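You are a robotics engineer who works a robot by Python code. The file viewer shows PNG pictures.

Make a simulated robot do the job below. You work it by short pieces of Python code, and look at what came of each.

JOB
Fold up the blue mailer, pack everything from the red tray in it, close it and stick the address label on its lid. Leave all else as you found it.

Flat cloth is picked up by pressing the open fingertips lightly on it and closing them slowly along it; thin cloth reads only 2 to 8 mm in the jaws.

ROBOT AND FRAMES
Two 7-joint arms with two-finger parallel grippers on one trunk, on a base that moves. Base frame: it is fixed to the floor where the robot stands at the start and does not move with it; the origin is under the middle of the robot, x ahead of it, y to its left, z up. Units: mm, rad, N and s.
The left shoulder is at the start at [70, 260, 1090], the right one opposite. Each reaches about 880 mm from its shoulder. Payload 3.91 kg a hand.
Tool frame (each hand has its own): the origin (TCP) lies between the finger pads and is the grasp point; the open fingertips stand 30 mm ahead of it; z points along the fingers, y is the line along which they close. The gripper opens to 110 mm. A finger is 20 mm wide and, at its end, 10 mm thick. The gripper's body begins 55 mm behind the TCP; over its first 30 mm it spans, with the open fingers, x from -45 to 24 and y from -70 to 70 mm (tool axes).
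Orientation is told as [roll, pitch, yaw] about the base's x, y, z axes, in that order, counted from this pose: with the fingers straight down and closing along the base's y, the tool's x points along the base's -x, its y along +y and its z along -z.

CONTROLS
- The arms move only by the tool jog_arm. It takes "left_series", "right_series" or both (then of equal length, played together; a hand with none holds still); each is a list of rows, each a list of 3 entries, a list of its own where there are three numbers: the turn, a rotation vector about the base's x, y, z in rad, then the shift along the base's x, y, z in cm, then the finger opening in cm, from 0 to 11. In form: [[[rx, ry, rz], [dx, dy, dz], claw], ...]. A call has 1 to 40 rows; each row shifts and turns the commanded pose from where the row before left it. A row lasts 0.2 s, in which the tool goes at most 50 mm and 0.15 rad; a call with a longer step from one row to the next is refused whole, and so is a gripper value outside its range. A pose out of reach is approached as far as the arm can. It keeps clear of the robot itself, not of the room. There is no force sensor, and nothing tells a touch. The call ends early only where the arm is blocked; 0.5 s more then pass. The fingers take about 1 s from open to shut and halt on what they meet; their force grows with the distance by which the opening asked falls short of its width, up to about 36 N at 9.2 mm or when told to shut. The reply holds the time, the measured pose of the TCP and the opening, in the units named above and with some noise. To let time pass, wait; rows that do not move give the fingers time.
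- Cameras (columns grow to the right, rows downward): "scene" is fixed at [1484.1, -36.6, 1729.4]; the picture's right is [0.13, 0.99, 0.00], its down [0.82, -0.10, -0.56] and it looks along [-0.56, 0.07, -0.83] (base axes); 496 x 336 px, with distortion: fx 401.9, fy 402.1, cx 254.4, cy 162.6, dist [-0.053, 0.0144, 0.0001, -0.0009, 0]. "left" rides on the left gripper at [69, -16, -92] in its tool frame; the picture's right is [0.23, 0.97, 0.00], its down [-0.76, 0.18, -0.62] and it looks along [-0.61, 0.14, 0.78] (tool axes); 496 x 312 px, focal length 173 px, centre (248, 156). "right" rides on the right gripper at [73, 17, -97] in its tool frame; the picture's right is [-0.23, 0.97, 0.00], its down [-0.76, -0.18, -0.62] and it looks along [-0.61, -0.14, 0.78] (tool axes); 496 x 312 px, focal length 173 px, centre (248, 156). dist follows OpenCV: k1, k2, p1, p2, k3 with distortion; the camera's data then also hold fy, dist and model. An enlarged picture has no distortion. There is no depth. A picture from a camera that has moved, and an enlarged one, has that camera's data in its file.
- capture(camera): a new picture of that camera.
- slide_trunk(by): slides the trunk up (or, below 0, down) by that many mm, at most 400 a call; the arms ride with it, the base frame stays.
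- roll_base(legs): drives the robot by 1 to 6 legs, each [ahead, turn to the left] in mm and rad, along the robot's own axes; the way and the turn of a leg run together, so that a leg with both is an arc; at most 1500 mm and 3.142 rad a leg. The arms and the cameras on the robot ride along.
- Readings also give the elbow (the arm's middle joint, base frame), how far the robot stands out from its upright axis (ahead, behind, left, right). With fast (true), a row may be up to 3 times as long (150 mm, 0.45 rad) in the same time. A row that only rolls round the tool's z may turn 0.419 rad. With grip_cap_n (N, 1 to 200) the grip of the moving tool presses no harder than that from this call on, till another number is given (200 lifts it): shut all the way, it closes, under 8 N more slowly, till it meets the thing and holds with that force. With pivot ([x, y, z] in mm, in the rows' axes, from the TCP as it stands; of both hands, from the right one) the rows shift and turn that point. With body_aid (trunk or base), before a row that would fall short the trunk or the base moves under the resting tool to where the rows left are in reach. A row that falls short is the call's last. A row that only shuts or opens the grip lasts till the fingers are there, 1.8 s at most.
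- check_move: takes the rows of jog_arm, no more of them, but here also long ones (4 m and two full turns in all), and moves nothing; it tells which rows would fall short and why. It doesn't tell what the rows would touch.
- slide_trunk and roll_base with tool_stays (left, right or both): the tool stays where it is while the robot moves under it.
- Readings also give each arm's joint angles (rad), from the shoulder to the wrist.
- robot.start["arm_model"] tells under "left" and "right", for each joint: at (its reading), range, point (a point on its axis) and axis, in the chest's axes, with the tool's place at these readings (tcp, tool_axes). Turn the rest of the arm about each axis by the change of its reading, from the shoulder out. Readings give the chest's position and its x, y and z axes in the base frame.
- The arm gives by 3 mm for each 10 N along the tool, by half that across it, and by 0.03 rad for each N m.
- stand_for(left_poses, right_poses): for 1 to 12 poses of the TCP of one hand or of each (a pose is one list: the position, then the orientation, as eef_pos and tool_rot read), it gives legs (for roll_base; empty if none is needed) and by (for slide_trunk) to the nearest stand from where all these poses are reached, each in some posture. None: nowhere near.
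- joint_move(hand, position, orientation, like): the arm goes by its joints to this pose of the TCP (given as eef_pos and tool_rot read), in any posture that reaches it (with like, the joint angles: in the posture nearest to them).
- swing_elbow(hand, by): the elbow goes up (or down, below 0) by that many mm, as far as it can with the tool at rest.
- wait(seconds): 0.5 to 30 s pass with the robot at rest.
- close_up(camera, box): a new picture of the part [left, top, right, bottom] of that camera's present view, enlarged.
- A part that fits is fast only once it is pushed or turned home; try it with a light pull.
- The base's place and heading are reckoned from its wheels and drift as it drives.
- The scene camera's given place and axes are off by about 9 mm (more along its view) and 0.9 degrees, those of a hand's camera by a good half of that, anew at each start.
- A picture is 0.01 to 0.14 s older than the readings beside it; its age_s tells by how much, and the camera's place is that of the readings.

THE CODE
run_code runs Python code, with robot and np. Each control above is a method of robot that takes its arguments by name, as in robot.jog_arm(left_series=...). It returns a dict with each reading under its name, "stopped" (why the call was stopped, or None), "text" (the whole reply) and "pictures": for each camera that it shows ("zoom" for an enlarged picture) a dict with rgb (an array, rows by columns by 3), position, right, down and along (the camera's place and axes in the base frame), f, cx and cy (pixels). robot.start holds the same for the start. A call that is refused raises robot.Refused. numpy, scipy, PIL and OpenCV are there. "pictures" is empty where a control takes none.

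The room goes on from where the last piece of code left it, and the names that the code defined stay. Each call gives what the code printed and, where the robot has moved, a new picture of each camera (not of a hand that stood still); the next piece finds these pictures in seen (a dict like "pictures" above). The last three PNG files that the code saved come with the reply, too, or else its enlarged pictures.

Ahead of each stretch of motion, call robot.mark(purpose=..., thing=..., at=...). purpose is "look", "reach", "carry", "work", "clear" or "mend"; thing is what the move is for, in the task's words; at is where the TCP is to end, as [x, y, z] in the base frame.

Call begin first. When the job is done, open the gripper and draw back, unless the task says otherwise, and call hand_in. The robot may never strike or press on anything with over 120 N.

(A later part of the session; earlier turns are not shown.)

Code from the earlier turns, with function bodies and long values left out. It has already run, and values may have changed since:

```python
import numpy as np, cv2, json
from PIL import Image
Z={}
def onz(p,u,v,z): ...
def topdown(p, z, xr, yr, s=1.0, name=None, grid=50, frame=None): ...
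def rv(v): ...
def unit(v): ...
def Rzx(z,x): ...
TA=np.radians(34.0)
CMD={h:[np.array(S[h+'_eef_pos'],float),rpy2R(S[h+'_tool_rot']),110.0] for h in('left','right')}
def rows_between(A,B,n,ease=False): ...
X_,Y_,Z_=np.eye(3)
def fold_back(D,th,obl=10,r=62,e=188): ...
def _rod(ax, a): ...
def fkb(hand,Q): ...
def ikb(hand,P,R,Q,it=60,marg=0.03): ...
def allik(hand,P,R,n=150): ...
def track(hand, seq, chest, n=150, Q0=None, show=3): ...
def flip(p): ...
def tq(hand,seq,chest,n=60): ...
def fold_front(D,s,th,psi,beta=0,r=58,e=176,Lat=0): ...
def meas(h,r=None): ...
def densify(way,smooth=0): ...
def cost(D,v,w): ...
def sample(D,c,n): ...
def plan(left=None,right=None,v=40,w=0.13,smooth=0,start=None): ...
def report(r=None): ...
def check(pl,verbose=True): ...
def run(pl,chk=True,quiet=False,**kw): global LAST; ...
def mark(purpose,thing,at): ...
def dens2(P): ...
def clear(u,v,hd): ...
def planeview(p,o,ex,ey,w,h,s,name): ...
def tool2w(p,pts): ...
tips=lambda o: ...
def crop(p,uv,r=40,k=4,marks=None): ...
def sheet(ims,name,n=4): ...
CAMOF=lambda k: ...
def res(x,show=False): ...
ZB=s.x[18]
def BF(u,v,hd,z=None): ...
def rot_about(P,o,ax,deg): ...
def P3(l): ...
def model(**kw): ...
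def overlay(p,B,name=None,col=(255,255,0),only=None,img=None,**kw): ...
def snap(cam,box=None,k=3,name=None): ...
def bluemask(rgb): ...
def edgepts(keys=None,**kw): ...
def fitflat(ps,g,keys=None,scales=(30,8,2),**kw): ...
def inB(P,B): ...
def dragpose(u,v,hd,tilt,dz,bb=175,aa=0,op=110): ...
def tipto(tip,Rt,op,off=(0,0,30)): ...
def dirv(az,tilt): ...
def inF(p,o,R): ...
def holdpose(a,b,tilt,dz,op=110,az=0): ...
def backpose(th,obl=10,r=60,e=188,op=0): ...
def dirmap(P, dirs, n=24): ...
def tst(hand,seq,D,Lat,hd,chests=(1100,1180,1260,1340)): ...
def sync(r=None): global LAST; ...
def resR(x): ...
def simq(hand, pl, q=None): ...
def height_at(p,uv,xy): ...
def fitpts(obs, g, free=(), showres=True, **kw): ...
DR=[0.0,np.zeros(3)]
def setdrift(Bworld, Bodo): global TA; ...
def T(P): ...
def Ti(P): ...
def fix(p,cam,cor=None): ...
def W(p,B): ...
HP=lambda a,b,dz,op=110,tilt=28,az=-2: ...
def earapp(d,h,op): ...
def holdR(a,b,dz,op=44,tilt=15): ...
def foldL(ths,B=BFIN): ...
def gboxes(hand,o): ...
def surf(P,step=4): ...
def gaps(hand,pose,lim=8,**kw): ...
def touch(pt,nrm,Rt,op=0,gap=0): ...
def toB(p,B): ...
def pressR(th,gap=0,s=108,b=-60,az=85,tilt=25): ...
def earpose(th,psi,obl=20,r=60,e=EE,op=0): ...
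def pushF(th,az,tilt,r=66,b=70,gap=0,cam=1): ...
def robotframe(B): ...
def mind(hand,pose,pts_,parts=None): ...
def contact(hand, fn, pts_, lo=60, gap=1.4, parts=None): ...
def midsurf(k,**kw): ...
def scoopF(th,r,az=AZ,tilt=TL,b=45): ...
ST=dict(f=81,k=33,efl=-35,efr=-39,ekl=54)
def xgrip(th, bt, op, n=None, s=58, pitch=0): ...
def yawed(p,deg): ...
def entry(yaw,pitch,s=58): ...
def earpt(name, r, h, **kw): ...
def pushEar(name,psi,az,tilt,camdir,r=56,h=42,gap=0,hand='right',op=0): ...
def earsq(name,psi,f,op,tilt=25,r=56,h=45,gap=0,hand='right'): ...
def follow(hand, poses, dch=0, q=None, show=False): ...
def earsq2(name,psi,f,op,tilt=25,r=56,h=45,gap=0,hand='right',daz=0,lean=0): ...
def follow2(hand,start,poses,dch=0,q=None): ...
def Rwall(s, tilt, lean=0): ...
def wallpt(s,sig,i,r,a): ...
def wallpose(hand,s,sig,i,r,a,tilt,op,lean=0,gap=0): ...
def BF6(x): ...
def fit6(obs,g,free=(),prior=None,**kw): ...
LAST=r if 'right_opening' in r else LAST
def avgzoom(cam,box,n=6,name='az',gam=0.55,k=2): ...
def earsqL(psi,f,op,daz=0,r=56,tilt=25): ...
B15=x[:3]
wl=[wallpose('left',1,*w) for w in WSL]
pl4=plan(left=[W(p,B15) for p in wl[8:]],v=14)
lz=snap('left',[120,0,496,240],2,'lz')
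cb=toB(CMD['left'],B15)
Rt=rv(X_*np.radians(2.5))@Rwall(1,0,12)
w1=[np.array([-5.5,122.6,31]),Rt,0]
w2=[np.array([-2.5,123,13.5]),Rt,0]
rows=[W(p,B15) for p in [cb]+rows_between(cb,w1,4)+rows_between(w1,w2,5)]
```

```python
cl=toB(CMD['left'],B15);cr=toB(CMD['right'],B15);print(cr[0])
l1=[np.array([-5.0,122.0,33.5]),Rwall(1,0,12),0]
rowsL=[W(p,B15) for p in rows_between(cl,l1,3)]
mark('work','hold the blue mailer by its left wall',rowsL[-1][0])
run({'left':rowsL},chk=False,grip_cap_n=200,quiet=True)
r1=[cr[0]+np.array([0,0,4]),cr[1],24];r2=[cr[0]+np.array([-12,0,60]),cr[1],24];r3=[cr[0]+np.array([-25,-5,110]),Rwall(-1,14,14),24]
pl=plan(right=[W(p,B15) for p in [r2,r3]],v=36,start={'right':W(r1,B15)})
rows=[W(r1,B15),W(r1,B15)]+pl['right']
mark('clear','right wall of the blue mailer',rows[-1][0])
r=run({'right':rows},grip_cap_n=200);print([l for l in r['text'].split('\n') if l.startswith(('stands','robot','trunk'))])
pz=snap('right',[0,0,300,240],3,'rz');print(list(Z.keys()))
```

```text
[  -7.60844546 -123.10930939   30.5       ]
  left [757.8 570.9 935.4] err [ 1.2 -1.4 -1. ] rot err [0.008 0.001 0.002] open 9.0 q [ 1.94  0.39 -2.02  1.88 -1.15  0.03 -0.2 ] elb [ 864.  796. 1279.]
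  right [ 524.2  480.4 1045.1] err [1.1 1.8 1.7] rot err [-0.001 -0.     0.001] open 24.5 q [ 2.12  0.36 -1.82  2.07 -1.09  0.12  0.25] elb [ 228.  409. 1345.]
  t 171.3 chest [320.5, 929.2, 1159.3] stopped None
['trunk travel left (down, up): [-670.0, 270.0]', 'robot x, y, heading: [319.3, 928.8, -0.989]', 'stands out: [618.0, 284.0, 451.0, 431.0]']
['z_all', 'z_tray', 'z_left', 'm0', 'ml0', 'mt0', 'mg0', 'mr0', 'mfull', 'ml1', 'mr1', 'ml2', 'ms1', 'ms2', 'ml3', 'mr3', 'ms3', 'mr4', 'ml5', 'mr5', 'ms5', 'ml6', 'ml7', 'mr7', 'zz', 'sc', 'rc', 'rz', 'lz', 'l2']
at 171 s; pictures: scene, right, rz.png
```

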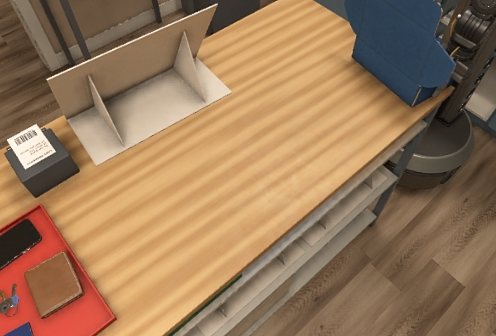

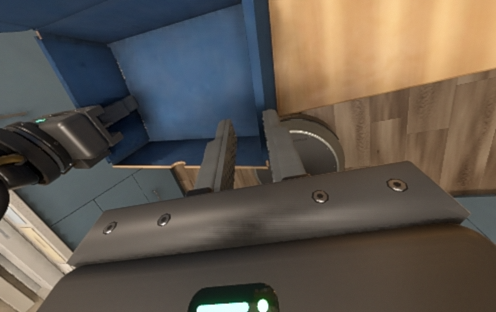

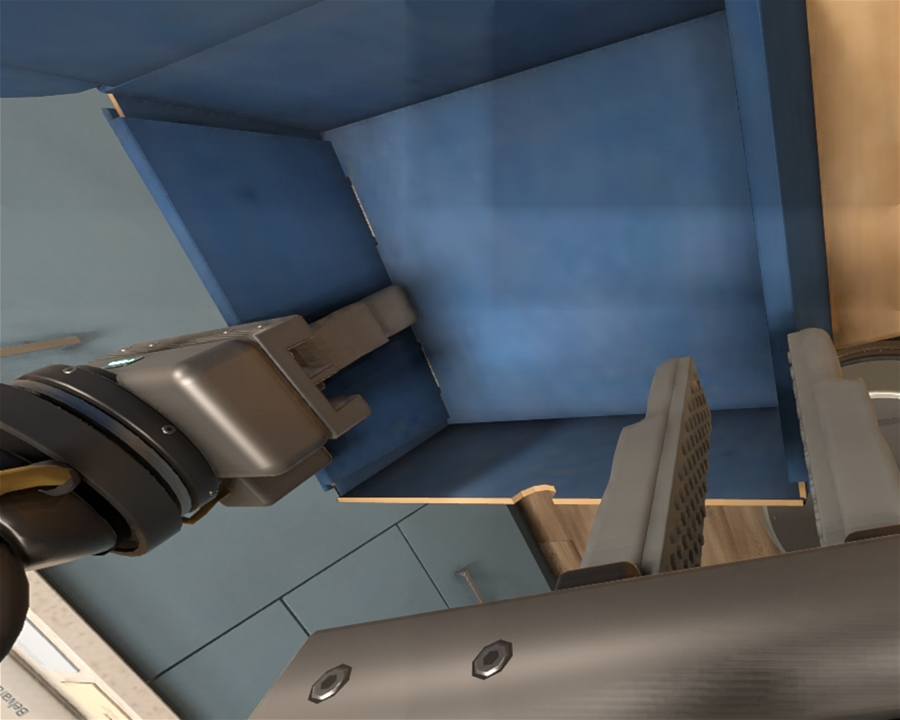

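```python
a1=avgzoom('right',[100,52,146,88],name='a1',gam=0.55);a2=avgzoom('right',[124,106,168,140],name='a2',gam=0.55)
obs=[(pz,(79.6,117.5),(331,137)),(pz,(-79.6,117.5),(449,423)),(pz,('front',2),(338,499)),(pz,('front',6),(805,502)),(pz,('front',3),(516,500)),(pz,('front',5),(553,498)),(pz,('back',2),(108,92))]
x=fit6(obs,B15,free=('f','k'),prior=lambda x:np.array([x[3],x[4],x[5]])*np.array([1,2,2]),**ST);X6=x;B16=x[:3]
ST.update(f=x[6],k=x[7],sl=90,il=180,efl=90,ekl=90);overlay(pz,BF6(x),'rz_o',**ST);print(toB(meas('left'),B16))
```

```text
fit (u,v,hd,dz,pitch(front up),roll(left up)) [ 8.202e+02  6.920e+01 -9.840e+01 -3.400e+00 -4.000e-01  1.000e+00
  8.380e+01  8.450e+01] ('f', 'k') res [ 2. -2.  4.  0. -2.  1. -1. -1. -2.  0.  2.  2. -1.  1. -3. -1.  2.]
[array([-11.33712358, 118.83562717,  32.51859121]), array([[ 0.97945366,  0.02148358,  0.20052177],
       [ 0.02045733, -0.99976488,  0.00718884],
       [ 0.20062907, -0.002939  , -0.97966287]]), 9.0]
at 171 s; pictures: a1.png, a2.png, rz_o.png
```

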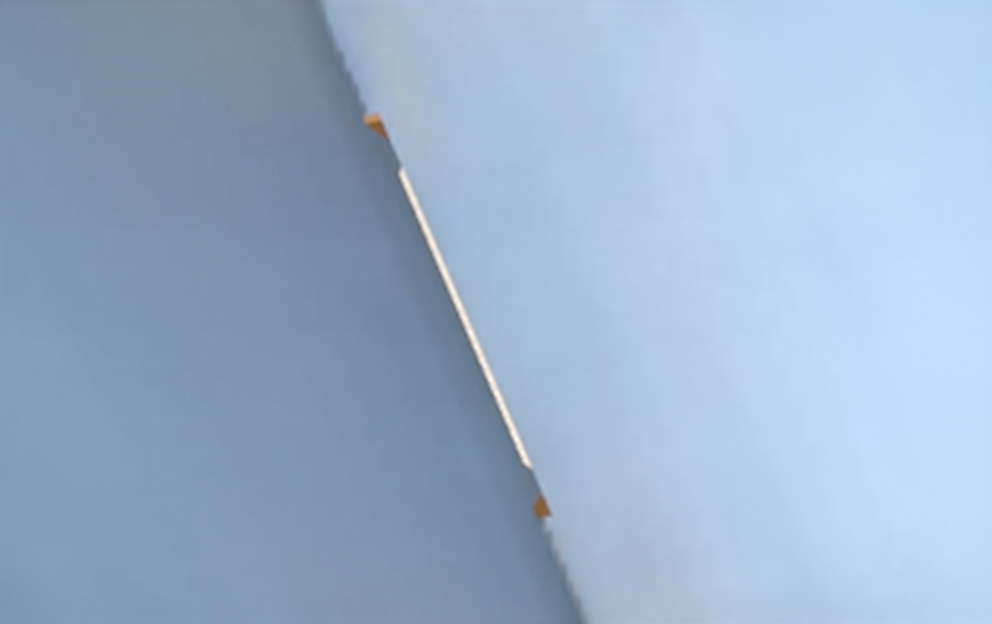

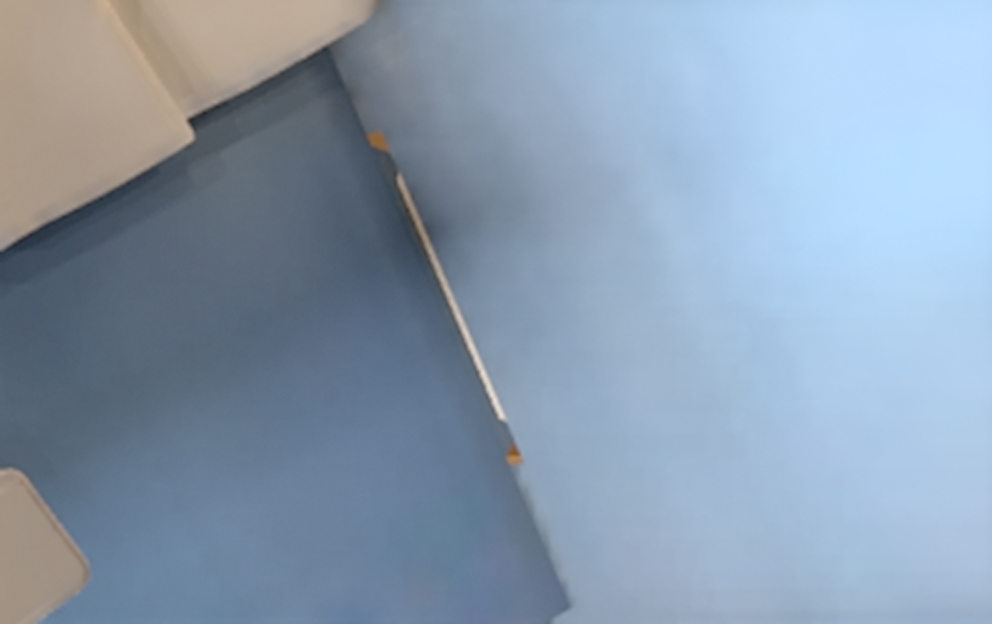

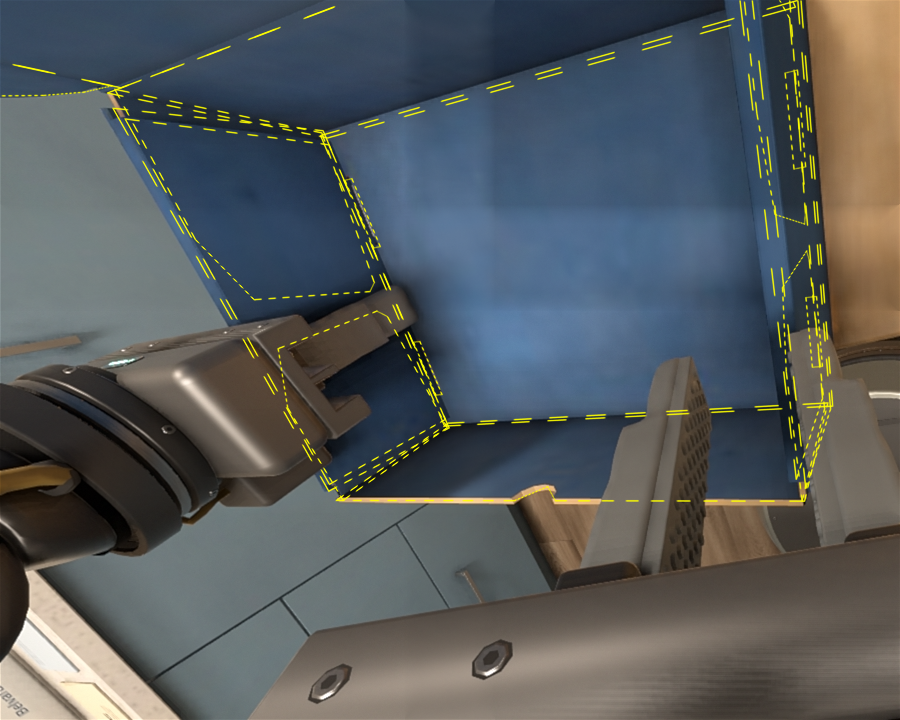

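```python
ps=snap('scene',[0,100,170,336],5,'sc')
topdown(ps,905,(280,980),(-1300,-750),s=1.4,name='td',frame=(DR[1][:2],TA))
Image.fromarray(Z['mr0']['rgb']).save('old1.png')
print({k:(Z[k]['rgb'].shape,np.round(Z[k]['position']),np.round(Z[k]['along'],2)) for k in Z if k.startswith('m')})
```

```text
{'m0': ((1200, 1500, 3), array([1484.,  -37., 1729.]), array([-0.56,  0.07, -0.83])), 'ml0': ((1300, 1200, 3), array([ 507.,  246., 1162.]), array([ 0.61,  0.14, -0.78])), 'mt0': ((1180, 750, 3), array([1484.,  -37., 1729.]), array([-0.56,  0.07, -0.83])), 'mg0': ((300, 750, 3), array([1484.,  -37., 1729.]), array([-0.56,  0.07, -0.83])), 'mr0': ((660, 1188, 3), array([ 282., -138., 1138.]), array([ 0.61, -0.14, -0.78])), 'mfull': ((1008, 1488, 3), array([1484.,  -37., 1729.]), array([-0.56,  0.07, -0.83])), 'ml1': ((1248, 984, 3), array([ 507.,  246., 1162.]), array([ 0.61,  0.14, -0.78])), 'mr1': ((1200, 1380, 3), array([ 309., -128., 1134.]), array([ 0.92, -0.34, -0.18])), 'ml2': ((690, 1488, 3), array([ 695.,  142., 1000.]), array([ 0.84, -0.36, -0.41])), 'ms1': ((540, 540, 3), array([1484.,  -37., 1729.]), array([-0.56,  0.07, -0.83])), 'ms2': ((660, 660, 3), array([1484.,  -37., 1729.]), array([-0.56,  0.07, -0.83])), 'ml3': ((936, 1488, 3), array([ 578.,  618., 1150.]), array([ 0.5 , -0.69, -0.53])), 'mr3': ((936, 1488, 3), array([ 308., -128., 1294.]), array([ 0.92, -0.34, -0.18])), 'ms3': ((1050, 1350, 3), array([1484.,  -37., 1729.]), array([-0.56,  0.07, -0.83])), 'mr4': ((480, 1056, 3), array([ 308., -128., 1294.]), array([ 0.92, -0.34, -0.18])), 'ml5': ((936, 1488, 3), array([-329.,  481., 1234.]), array([ 0.62, -0.37, -0.69])), 'mr5': ((936, 1488, 3), array([  -9.,  498., 1329.]), array([ 0.22, -0.14, -0.96])), 'ms5': ((440, 1320, 3), array([1484.,  -37., 1729.]),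 array([-0.56,  0.07, -0.83])), 'ml6': ((840, 696, 3), array([ 374., 1042., 1234.]), array([-0.19, -0.7 , -0.69])), 'ml7': ((600, 1500, 3), array([ 756.,  544., 1232.]), array([-0.69,  0.2 , -0.69])), 'mr7': ((750, 1530, 3), array([ 455.,  452., 1328.]), array([-0.25,  0.08, -0.97]))}
at 171 s; pictures: sc.png, td.png, old1.png
```

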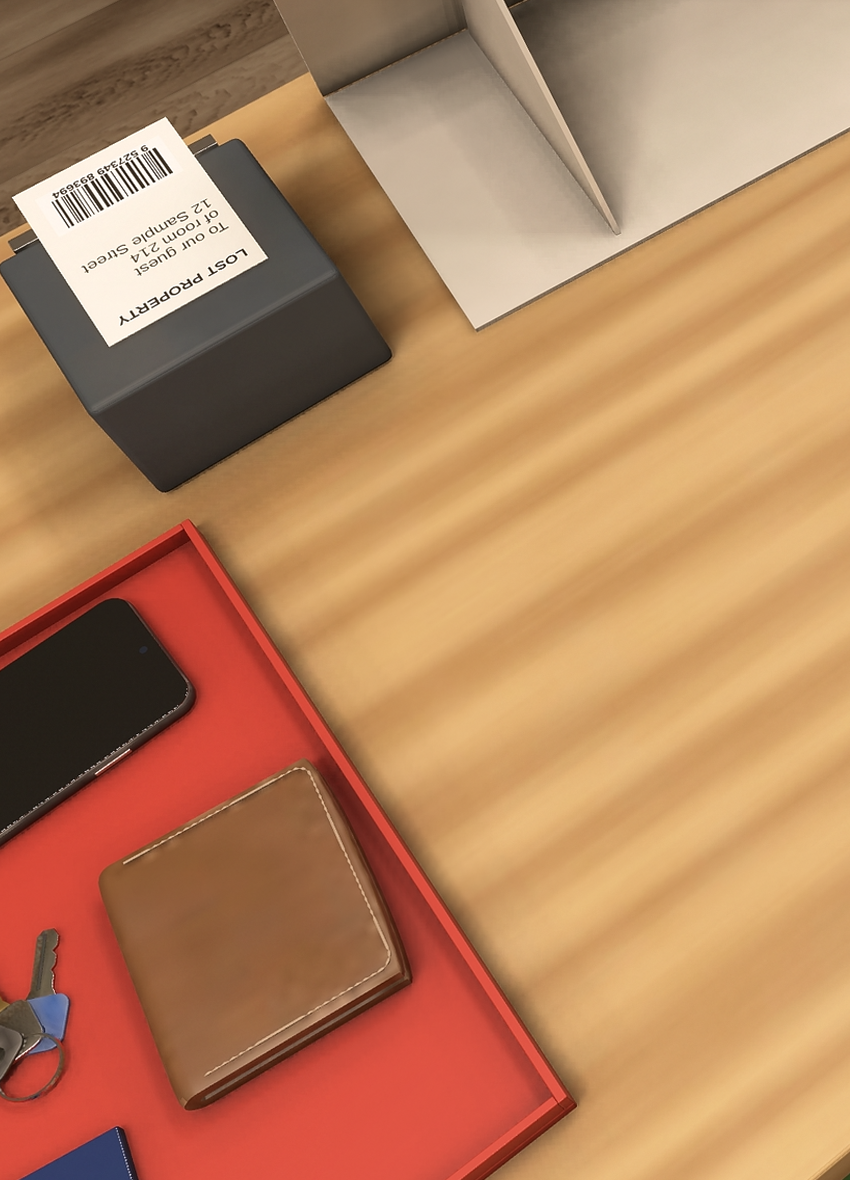

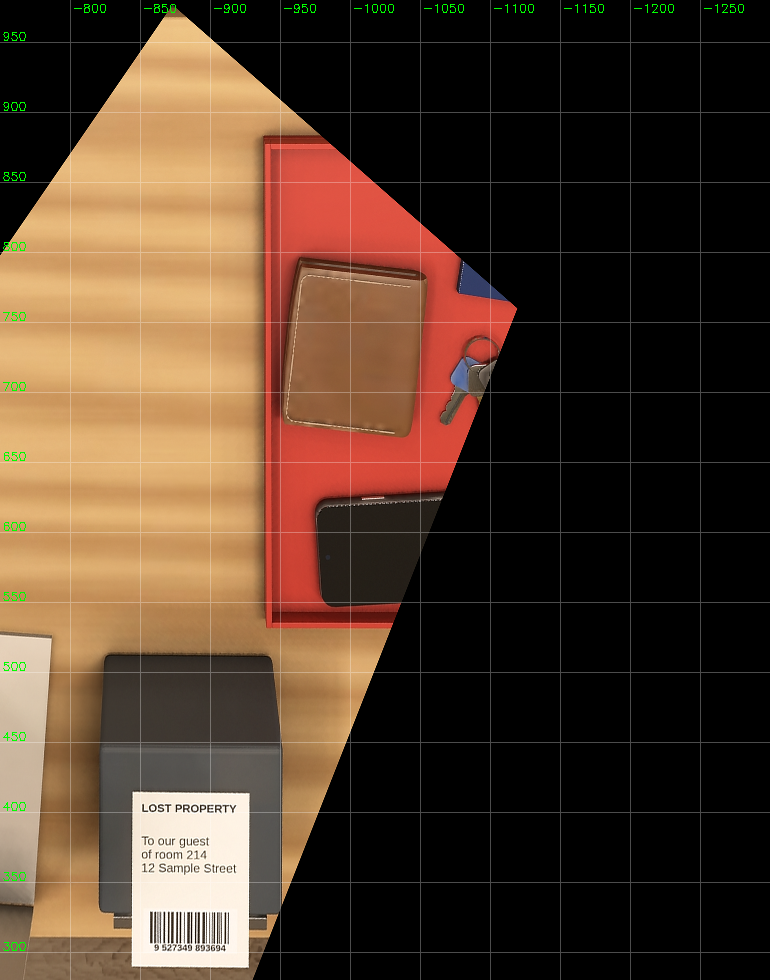

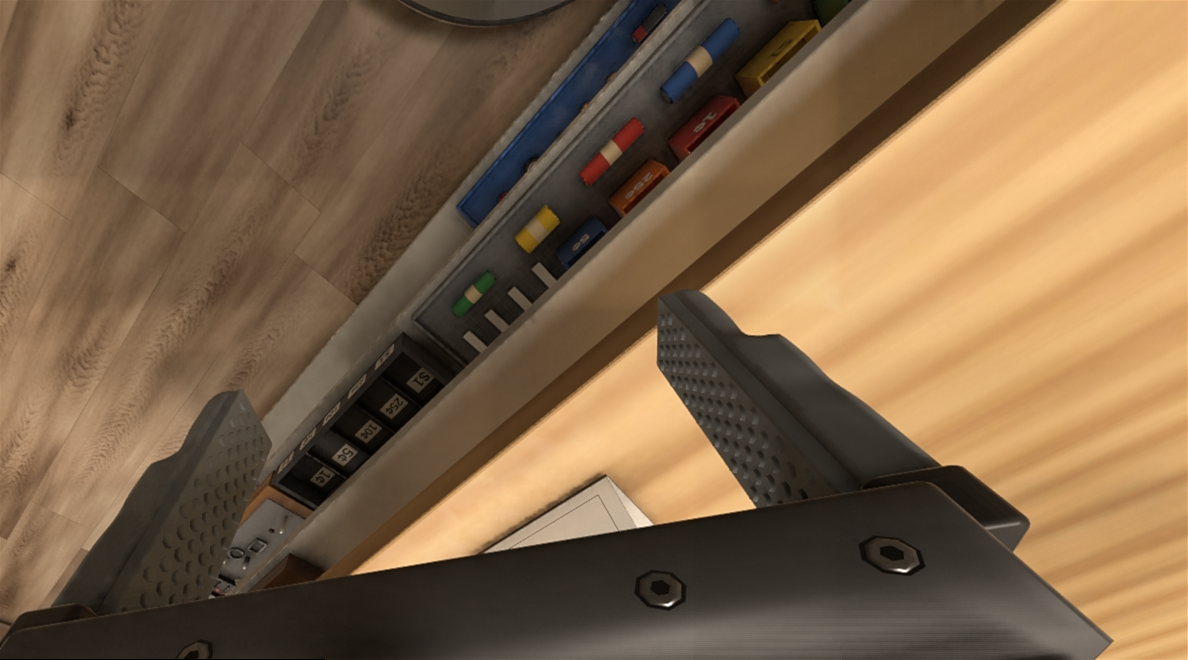

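```python
for i,k in enumerate(['mr3','ml5','ml6']): Image.fromarray(Z[k]['rgb']).save('old%d.png'%i)
```

```text
at 171 s; pictures: old0.png, old1.png, old2.png
```

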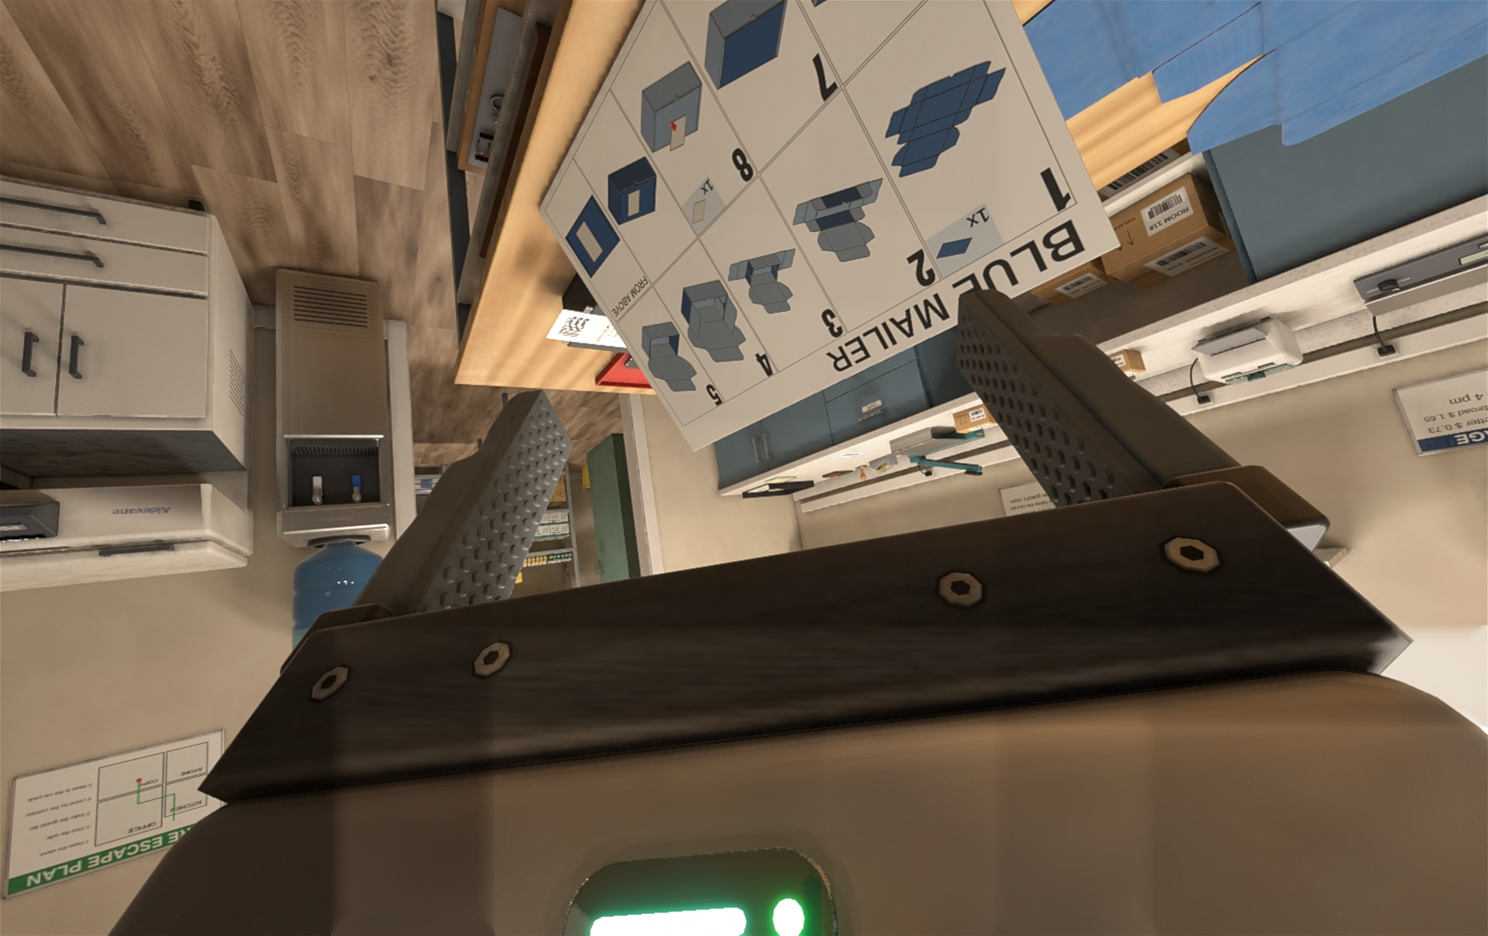

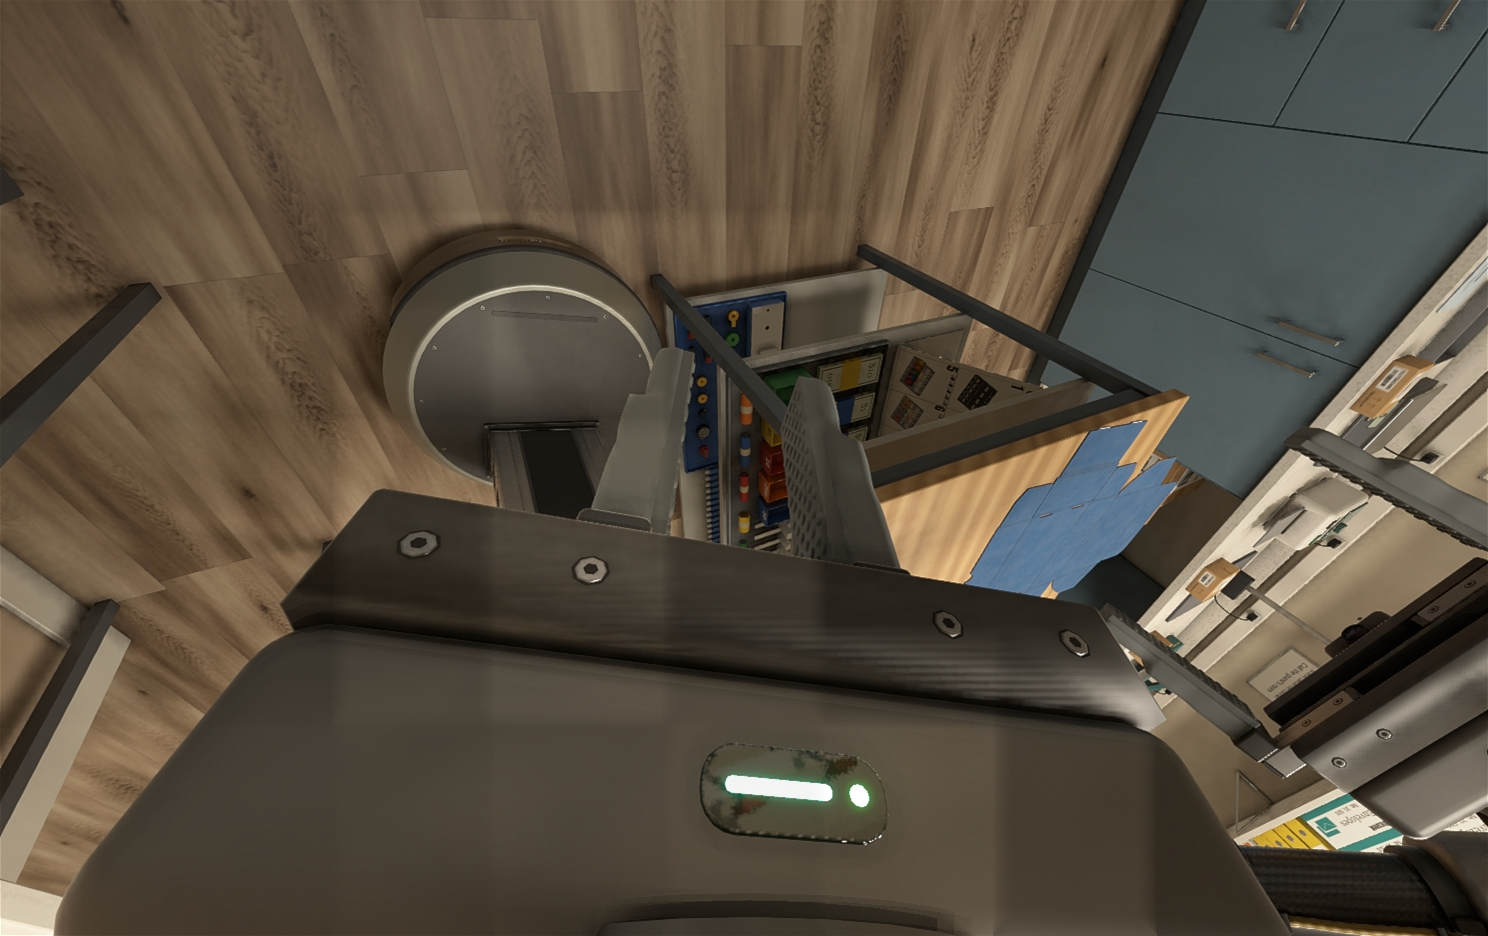

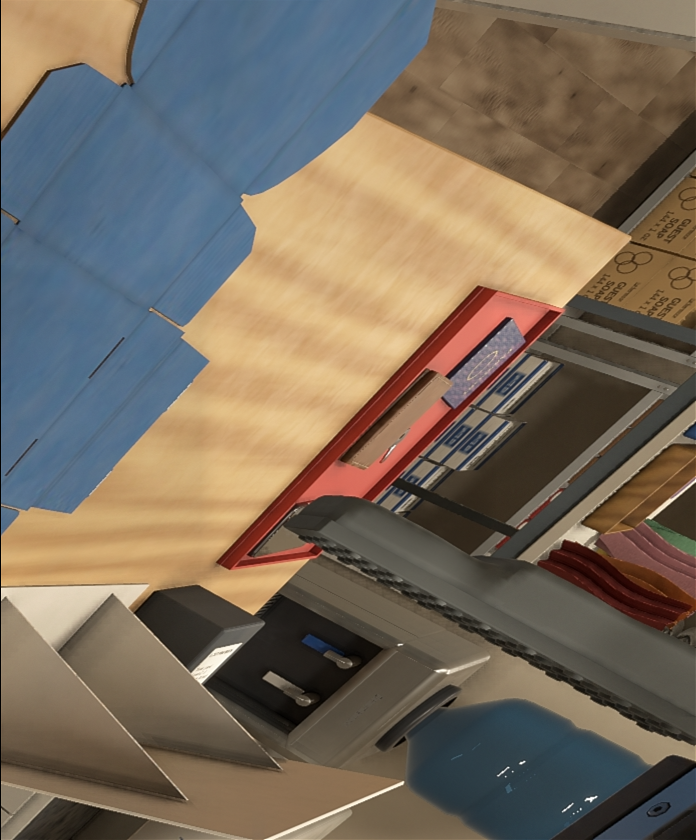

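```python
TA0=TA-DR[0];print(np.degrees([TA0,TA]),DR)
def T0(P): return np.r_[P[0]*np.cos(TA0)+P[1]*np.sin(TA0),-P[0]*np.sin(TA0)+P[1]*np.cos(TA0),P[2:]]
p=fix(Z['mr3'],'right')
for n,uv,z in [('copier foot',(197,201),0),('copier left',(0,170),0),('cooler l',(277,268),0),('cooler r',(378,281),0),('wall end',(405,320),0),('door jamb',(622,395),0),('table corner',(456,383),900),('table end',(600,388),900),('tray corner',(597,380),900),('label c1',(561,312),975),('label c2',(547,338),975),('shelf',(470,292),0)]:
    print(n,T0(onz(p,*uv,z)).round(0))
r=LAST;print(r['robot x, y, heading'],T(r['robot x, y, heading'][:2]),np.degrees(r['robot x, y, heading'][2]-TA))
```

```text
[34.        35.4355592] [np.float64(0.02505523466802228), array([ 29.00387145, -25.20072155,   0.        ])]
copier foot [ -213. -2225.     0.]
copier left [ -576. -2251.     0.]
cooler l [  -72. -2542.     0.]
cooler r [  225. -2531.     0.]
wall end [  324. -2834.     0.]
door jamb [ 1658. -3617.     0.]
table corner [  311. -1284.   900.]
table end [  572. -1268.   900.]
tray corner [  551. -1226.   900.]
label c1 [ 370. -850.  975.]
label c2 [ 372. -920.  975.]
shelf [  544. -2512.     0.]
[319.3, 928.8, -0.989] [789.64119979 608.97946974] -92.10108513962595
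at 171 s; pictures: none, as the robot has not moved
```

```python
def wingframe(s,w,L,k=85):
    n_='l' if s>0 else 'r';P=model(**{**ST,'k':k,'lid':L,'w'+n_:w})['w'+n_];ex=unit(P[8]-P[0]);ed=P[7]-P[0];ed=unit(ed-ex*(ed@ex));return P[0]-2.5*ex,ex,ed
def winggrip(s,w,L,op=0,xt=107,d=50,slip=0,k=85):
    o_,ex,ed=wingframe(s,w,L,k);Rt=Rzx(-ex,ed);c=o_+ex*(xt+12)+ed*d;Rt=rv(Y_*np.radians(slip))@Rt
    return [c-Rt@np.array([0,0,18.]),Rt,op]
def tstS(hand,seqT,S,chests=(1080,1160,1240,1320,1400)):
    # seqT: poses in the table frame; S: stand (u,v,heading)
    Rs=rv(Z_*np.radians(S[2]));o_=np.array([S[0],S[1],0.]);s=[[(p[0]-o_)@Rs,Rs.T@p[1],p[2]] for p in seqT]
    return ' '.join('%5.2f'%tq(hand,s,ch,50) for ch in chests)
def inT(p,B): return inF(p,np.array([B[0],B[1],ZB]),rv(Z_*np.radians(B[2])))
GL=[np.array([-9.5,122.2,32.5]),Rwall(1,0,11.6),0]
down=lambda u,v,z,az: [np.array([u,v,z],float),Rzx(-Z_,dirv(az,90)),0]
print('chests 1080 1160 1240 1320 1400')
for S in [(440,-1612,90),(500,-1612,90)]:
    BX=(409,-1085,90);print(S)
    print(' set down  ',tstS('left',[inT(GL,BX)],S))
    for n,p in [('phone',down(585,-1050,935,90)),('wallet',down(734,-1000,935,0)),('keys',down(712,-1092,935,45)),('pack',down(810,-1130,935,90))]:
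        print(' %-10s'%n,tstS('right',[p,[p[0]+Z_*110,p[1],0],[np.array([409,-1095,1045.]),p[1],0],[np.array([409,-1095,945.]),p[1],0]],S))
    for s,h in((1,'left'),(-1,'right')):
        for sl in(0,25): print(' wing',h,sl,tstS(h,[inT(winggrip(s,w,L,slip=sl*L/50),BX) for w,L in[(0,0),(50,0),(97,0),(97,25),(97,50)]],S))
    for cam in(1,-1):
        a_=tipto((388,-890,975),Rzx(dirv(10,80),cam*Y_),0);b_=tipto((425,-1128,1000),Rzx(dirv(100,78),-cam*X_),0)
        print(' label cam',cam,tstS('left',[a_],S),'|',tstS('left',[b_],S),'|',tstS('left',[a_,b_],S))
```

```text
chests 1080 1160 1240 1320 1400
(440, -1612, 90)
 set down    0.31  0.38  0.24  0.41  0.38
 phone       0.22  0.25  0.25  0.18  0.20
 wallet      0.09  0.23  0.23  0.23  0.16
 keys        0.21  0.17  0.13  0.23  0.19
 pack        0.08  0.14  0.13  0.03  0.20
 wing left 0 -1.00 -1.00 -1.00 -1.00 -1.00
 wing left 25 -1.00 -1.00 -1.00 -1.00 -1.00
 wing right 0 -1.00 -1.00 -1.00 -1.00 -1.00
 wing right 25 -1.00 -1.00 -1.00 -1.00 -1.00
 label cam 1  0.90  0.86  0.78  0.36 -1.00 | -1.00 -1.00  0.03  0.12  0.20 | -1.00 -1.00  0.03  0.08 -1.00
 label cam -1  0.57  0.36  0.64  0.20 -1.00 | -1.00 -1.00  0.03  0.11  0.21 | -1.00 -1.00  0.03  0.08 -1.00
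(500, -1612, 90)
 set down    0.29  0.20  0.27  0.45  0.46
 phone       0.04  0.06  0.10  0.07  0.03
 wallet      0.04  0.09  0.10  0.07  0.03
 keys        0.04  0.09  0.09  0.07  0.03
 pack        0.04  0.08  0.06  0.06  0.03
 wing left 0 -1.00 -1.00 -1.00 -1.00 -1.00
 wing left 25 -1.00 -1.00 -1.00 -1.00 -1.00
 wing right 0 -1.00 -1.00 -1.00 -1.00 -1.00
 wing right 25 -1.00 -1.00 -1.00 -1.00 -1.00
 label cam 1  0.98  0.92  0.77  0.24 -1.00 | -1.00 -1.00  0.09  0.23  0.28 | -1.00 -1.00 -1.00 -1.00 -1.00
 label cam -1  0.60  0.36  0.65  0.23 -1.00 | -1.00 -1.00  0.07  0.23  0.32 | -1.00 -1.00 -1.00 -1.00 -1.00
at 171 s; pictures: none, as the robot has not moved
```

```python
def winggrip(s,w,L,gam=45,op=0,xt=108,d=54,tilt=None,cam=1,k=85):
    # pad centre at (xt,d) on the wing; the fingers lie in the wing's plane, gam from along the crease toward the crease
    o_,ex,ed=wingframe(s,w,L,k);g=np.radians(gam);z=-ex*np.cos(g)-ed*np.sin(g);xx=cam*(ex*np.sin(g)-ed*np.cos(g));Rt=Rzx(z,xx);c=o_+ex*xt+ed*d
    return [c-Rt@np.array([0,0,18.]),Rt,op]
print('chests 1160 1240 1320 1400')
for D in(470,530,590):
  for gam in(25,40,55):
    for cam in(1,-1):
      seq=lambda s:[winggrip(s,w,L,g,cam=cam) for w,L,g in[(0,0,gam),(50,0,gam),(97,0,gam),(97,30,gam-35),(97,60,gam-70)]]
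      print(D,gam,cam,tst('left',seq(1),D,0,0,(1160,1240,1320,1400)),'|',tst('right',seq(-1),D,0,0,(1160,1240,1320,1400)))
```

```text
chests 1160 1240 1320 1400
470 25 1  0.29  0.11  0.27  0.30 |  0.29  0.28  0.29  0.24
470 25 -1 -1.00 -1.00 -1.00 -1.00 | -1.00 -1.00 -1.00 -1.00
470 40 1  0.11  0.10  0.17  0.26 |  0.11  0.12  0.20  0.13
470 40 -1 -1.00 -1.00 -1.00 -1.00 | -1.00 -1.00 -1.00 -1.00
470 55 1 -1.00 -1.00  0.07 -1.00 | -1.00 -1.00  0.03 -1.00
470 55 -1 -1.00 -1.00 -1.00 -1.00 | -1.00 -1.00 -1.00 -1.00
530 25 1  0.19  0.24  0.17  0.28 |  0.21  0.18  0.26  0.11
530 25 -1 -1.00 -1.00 -1.00 -1.00 | -1.00 -1.00 -1.00 -1.00
530 40 1  0.20  0.25  0.12  0.26 |  0.09  0.18  0.24  0.20
530 40 -1 -1.00 -1.00 -1.00 -1.00 | -1.00 -1.00 -1.00 -1.00
530 55 1  0.04  0.20  0.05  0.06 |  0.16  0.20  0.14  0.05
530 55 -1 -1.00 -1.00 -1.00 -1.00 | -1.00 -1.00 -1.00 -1.00
590 25 1  0.04  0.03  0.14  0.03 |  0.03  0.03  0.11  0.18
590 25 -1 -1.00 -1.00 -1.00  0.05 | -1.00 -1.00 -1.00  0.04
590 40 1  0.18  0.24  0.13  0.24 |  0.21  0.10  0.24  0.13
590 40 -1 -1.00 -1.00 -1.00 -1.00 | -1.00 -1.00 -1.00 -1.00
590 55 1  0.32  0.28  0.23  0.10 |  0.06  0.28  0.03  0.19
590 55 -1 -1.00 -1.00 -1.00  0.03 | -1.00 -1.00 -1.00  0.03
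at 171 s; pictures: none, as the robot has not moved
```

```python
mark('carry','blue mailer, to the red tray',CMD['left'][0]+Z_*80)
r=robot.slide_trunk(by=80);sync(r);report()
pz=snap('right',[0,0,300,240],3,'rz')
def boxpose(hand='left',G=None):
    m=meas(hand);G=G or GL;Rb=m[1]@G[1].T;return m[0]-Rb@G[0],Rb
overlay(pz,boxpose(),'rz_o',**ST);None
```

```text
left [ 757.5  569.3 1014.1] err [0. 0. 0.] rot err [0. 0. 0.] open 9.0 q [ 1.94  0.39 -2.02  1.89 -1.14  0.02 -0.19] elb [ 863.  794. 1357.]
  right [ 524.8  479.1 1123.7] err [0. 0. 0.] rot err [0. 0. 0.] open 24.5 q [ 2.12  0.36 -1.82  2.07 -1.09  0.12  0.25] elb [ 228.  408. 1423.]
  t 172.9 chest [320.4, 929.0, 1239.1] stopped None
at 173 s; pictures: scene, right, left, rz.png, rz_o.png
```

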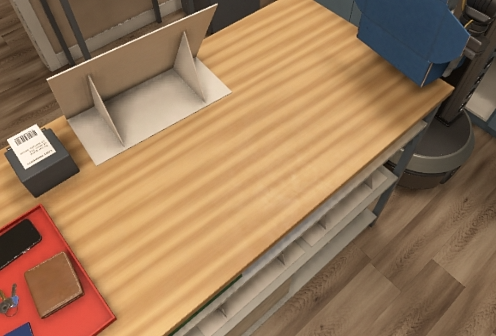

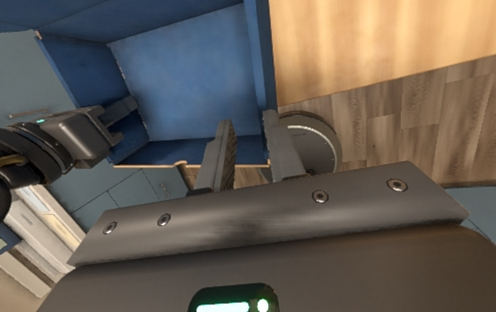

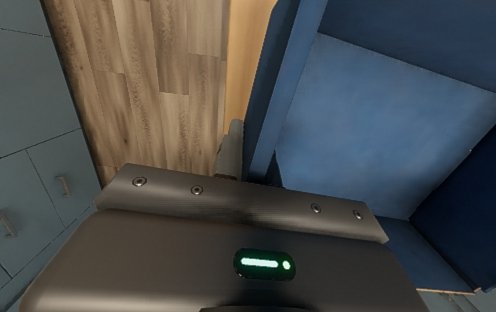

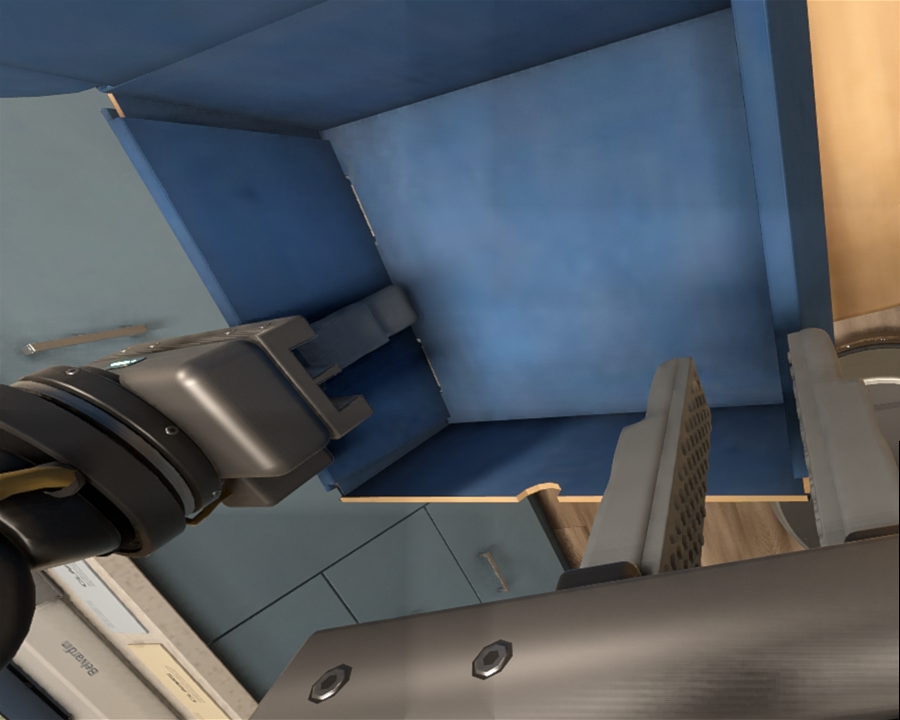

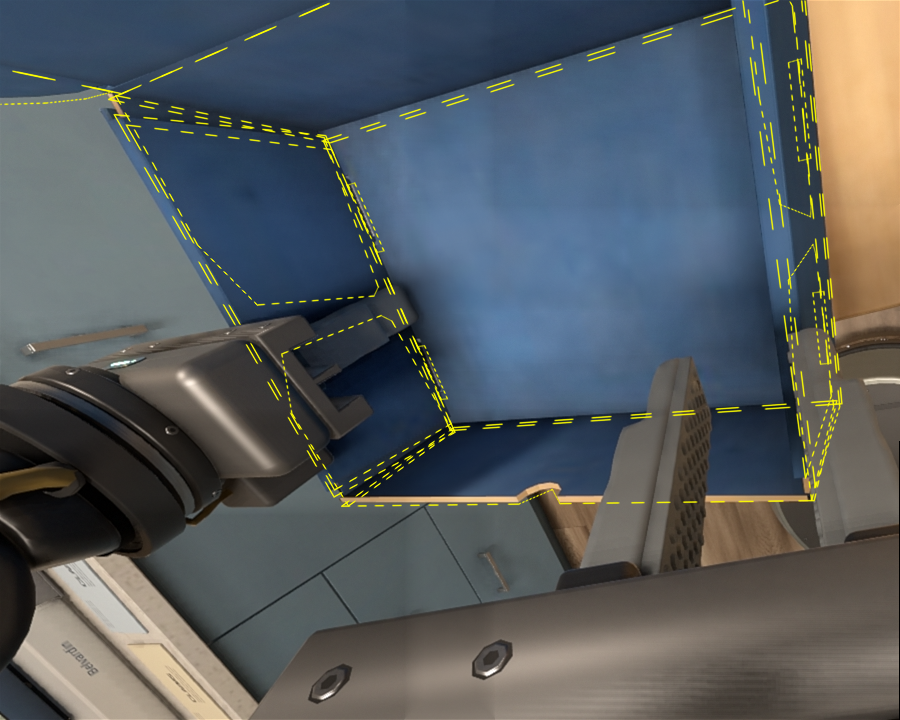

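```python
def rpose():
    b=LAST['robot x, y, heading'];return np.r_[T(b[:2]),np.degrees(b[2]-TA)]
def legsim(legs,S=None):
    u,v,h=rpose() if S is None else S;h=np.radians(h);mg=1e9
    for d,t in legs:
        for i in range(100):
            u+=d/100*np.cos(h+t/200);v+=d/100*np.sin(h+t/200);h+=t/100
            mg=min(mg,np.hypot(max(308-u,0,u-964),max(-1284-v,0,v-139))-284)
    return np.array([u,v,np.degrees(h)]),mg
def tcp_after(hand,S):
    S0=rpose();p=T(CMD[hand][0]);q=rv(Z_*np.radians(S[2]-S0[2]))@(p-np.r_[S0[:2],0])+np.r_[S[:2],0];return Ti(q)
S0=rpose();dv=np.array([308,139])-S0[:2];Rr=390;hd=np.degrees(np.arctan2(dv[1],dv[0])-np.arcsin(Rr/np.linalg.norm(dv)));ln=np.sqrt(dv@dv-Rr**2);arc=np.radians(-90-hd)
legs=[[0,np.radians(hd-S0[2])],[ln,0],[Rr*arc,arc],[1339,0]];legs=[[float(a),float(b)] for a,b in legs]
S1,mg=legsim(legs);print(S0,legs,S1,mg)
mark('carry','blue mailer, to the red tray',tcp_after('left',S1))
r=robot.roll_base(legs=legs);sync(r);report();print(rpose(),r['stopped'])
pz=snap('right',[0,0,496,240],2,'rz');lz=snap('left',[0,0,496,240],2,'lz')
```

```text
[789.64119979 608.97946974 -92.10108514] [[0.0, -1.379144949076369], [548.4149408219921, 0.0], [552.168163024751, 1.4158158026275667], [1339.0, 0.0]] [  -82.00275457 -1200.00321835   -90.        ] 105.99999999998994
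  left [ 1123.8 -1215.   1016.5] err [0. 0. 0.] rot err [0. 0. 0.] open 8.9 q [ 1.94  0.39 -2.02  1.89 -1.15  0.02 -0.19] elb [1210. -983. 1359.]
  right [  899.4 -1324.4  1124.8] err [0. 0. 0.] rot err [0. 0. 0.] open 24.5 q [ 2.12  0.36 -1.82  2.07 -1.09  0.12  0.25] elb [  610. -1421.  1423.]
  t 193.2 chest [658.7, -891.5, 1239.9] stopped stopped in leg 4: the robot was blocked (the scanner: something stands in the base's way); the commanded pose is now the measured one
[   11.42968147 -1072.60708252   -87.51742278] stopped in leg 4: the robot was blocked (the scanner: something stands in the base's way); the commanded pose is now the measured one
at 193 s; pictures: scene, right, left, rz.png, lz.png
```

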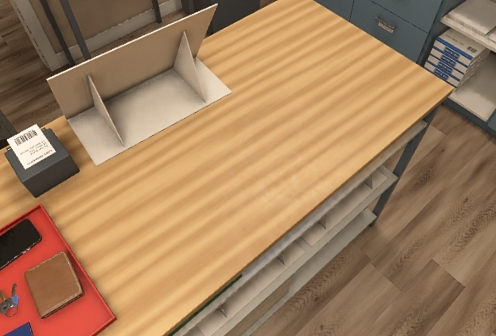

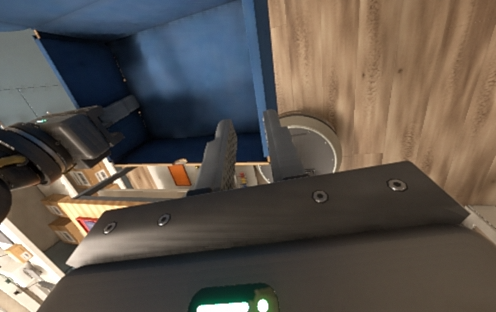

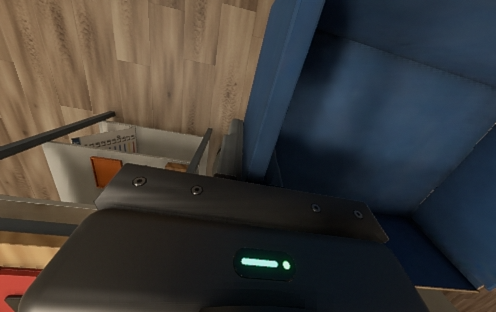

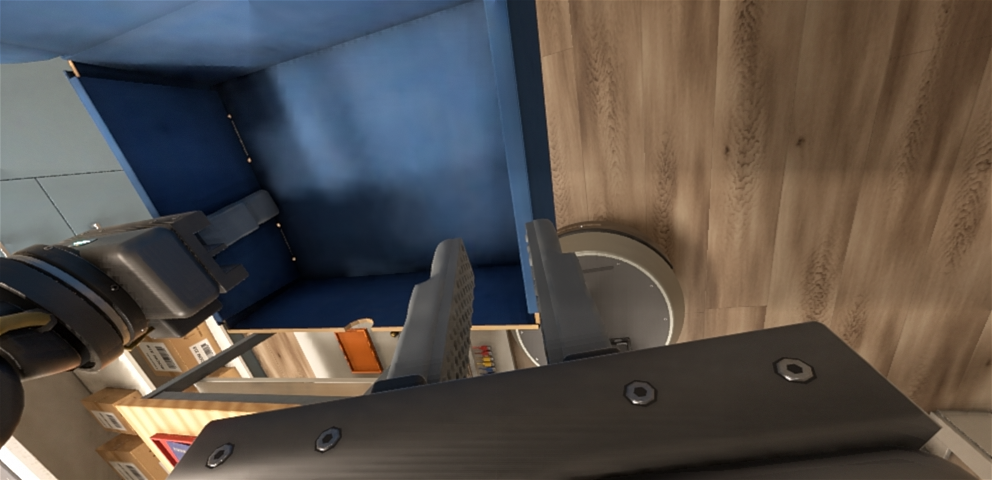

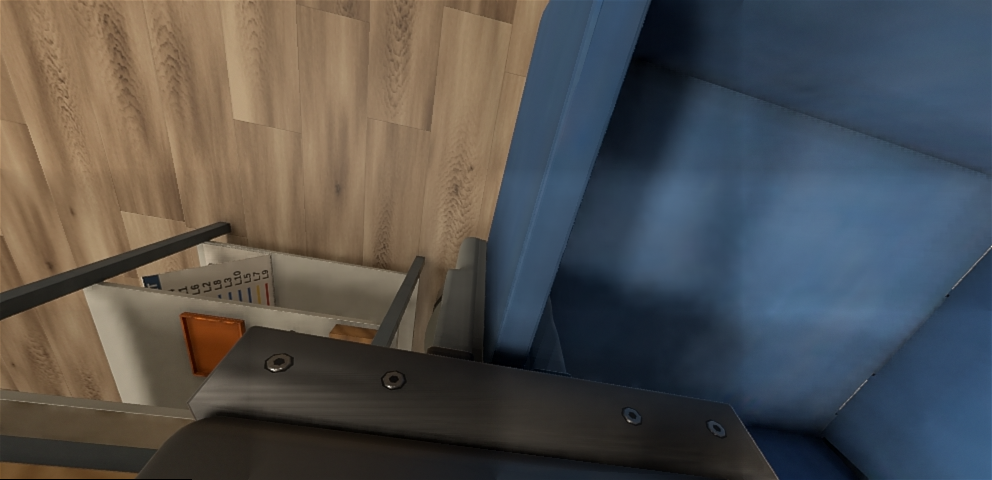

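```python
lz=snap('left',[0,80,260,312],4,'lz');pz=snap('right',[0,130,360,312],3,'rz')
p=fix(Z['ml5'],'left')
for n,uv in [('front-left leg',(655,275)),('far-left leg',(865,245))]: print(n,T0(onz(p,*uv,0)).round(0))
print(T0(onz(p,1188,392,900)).round(0))
```

```text
front-left leg [330. 125.   0.]
far-left leg [952. 116.   0.]
[948. 141. 900.]
at 193 s; pictures: lz.png, rz.png
```

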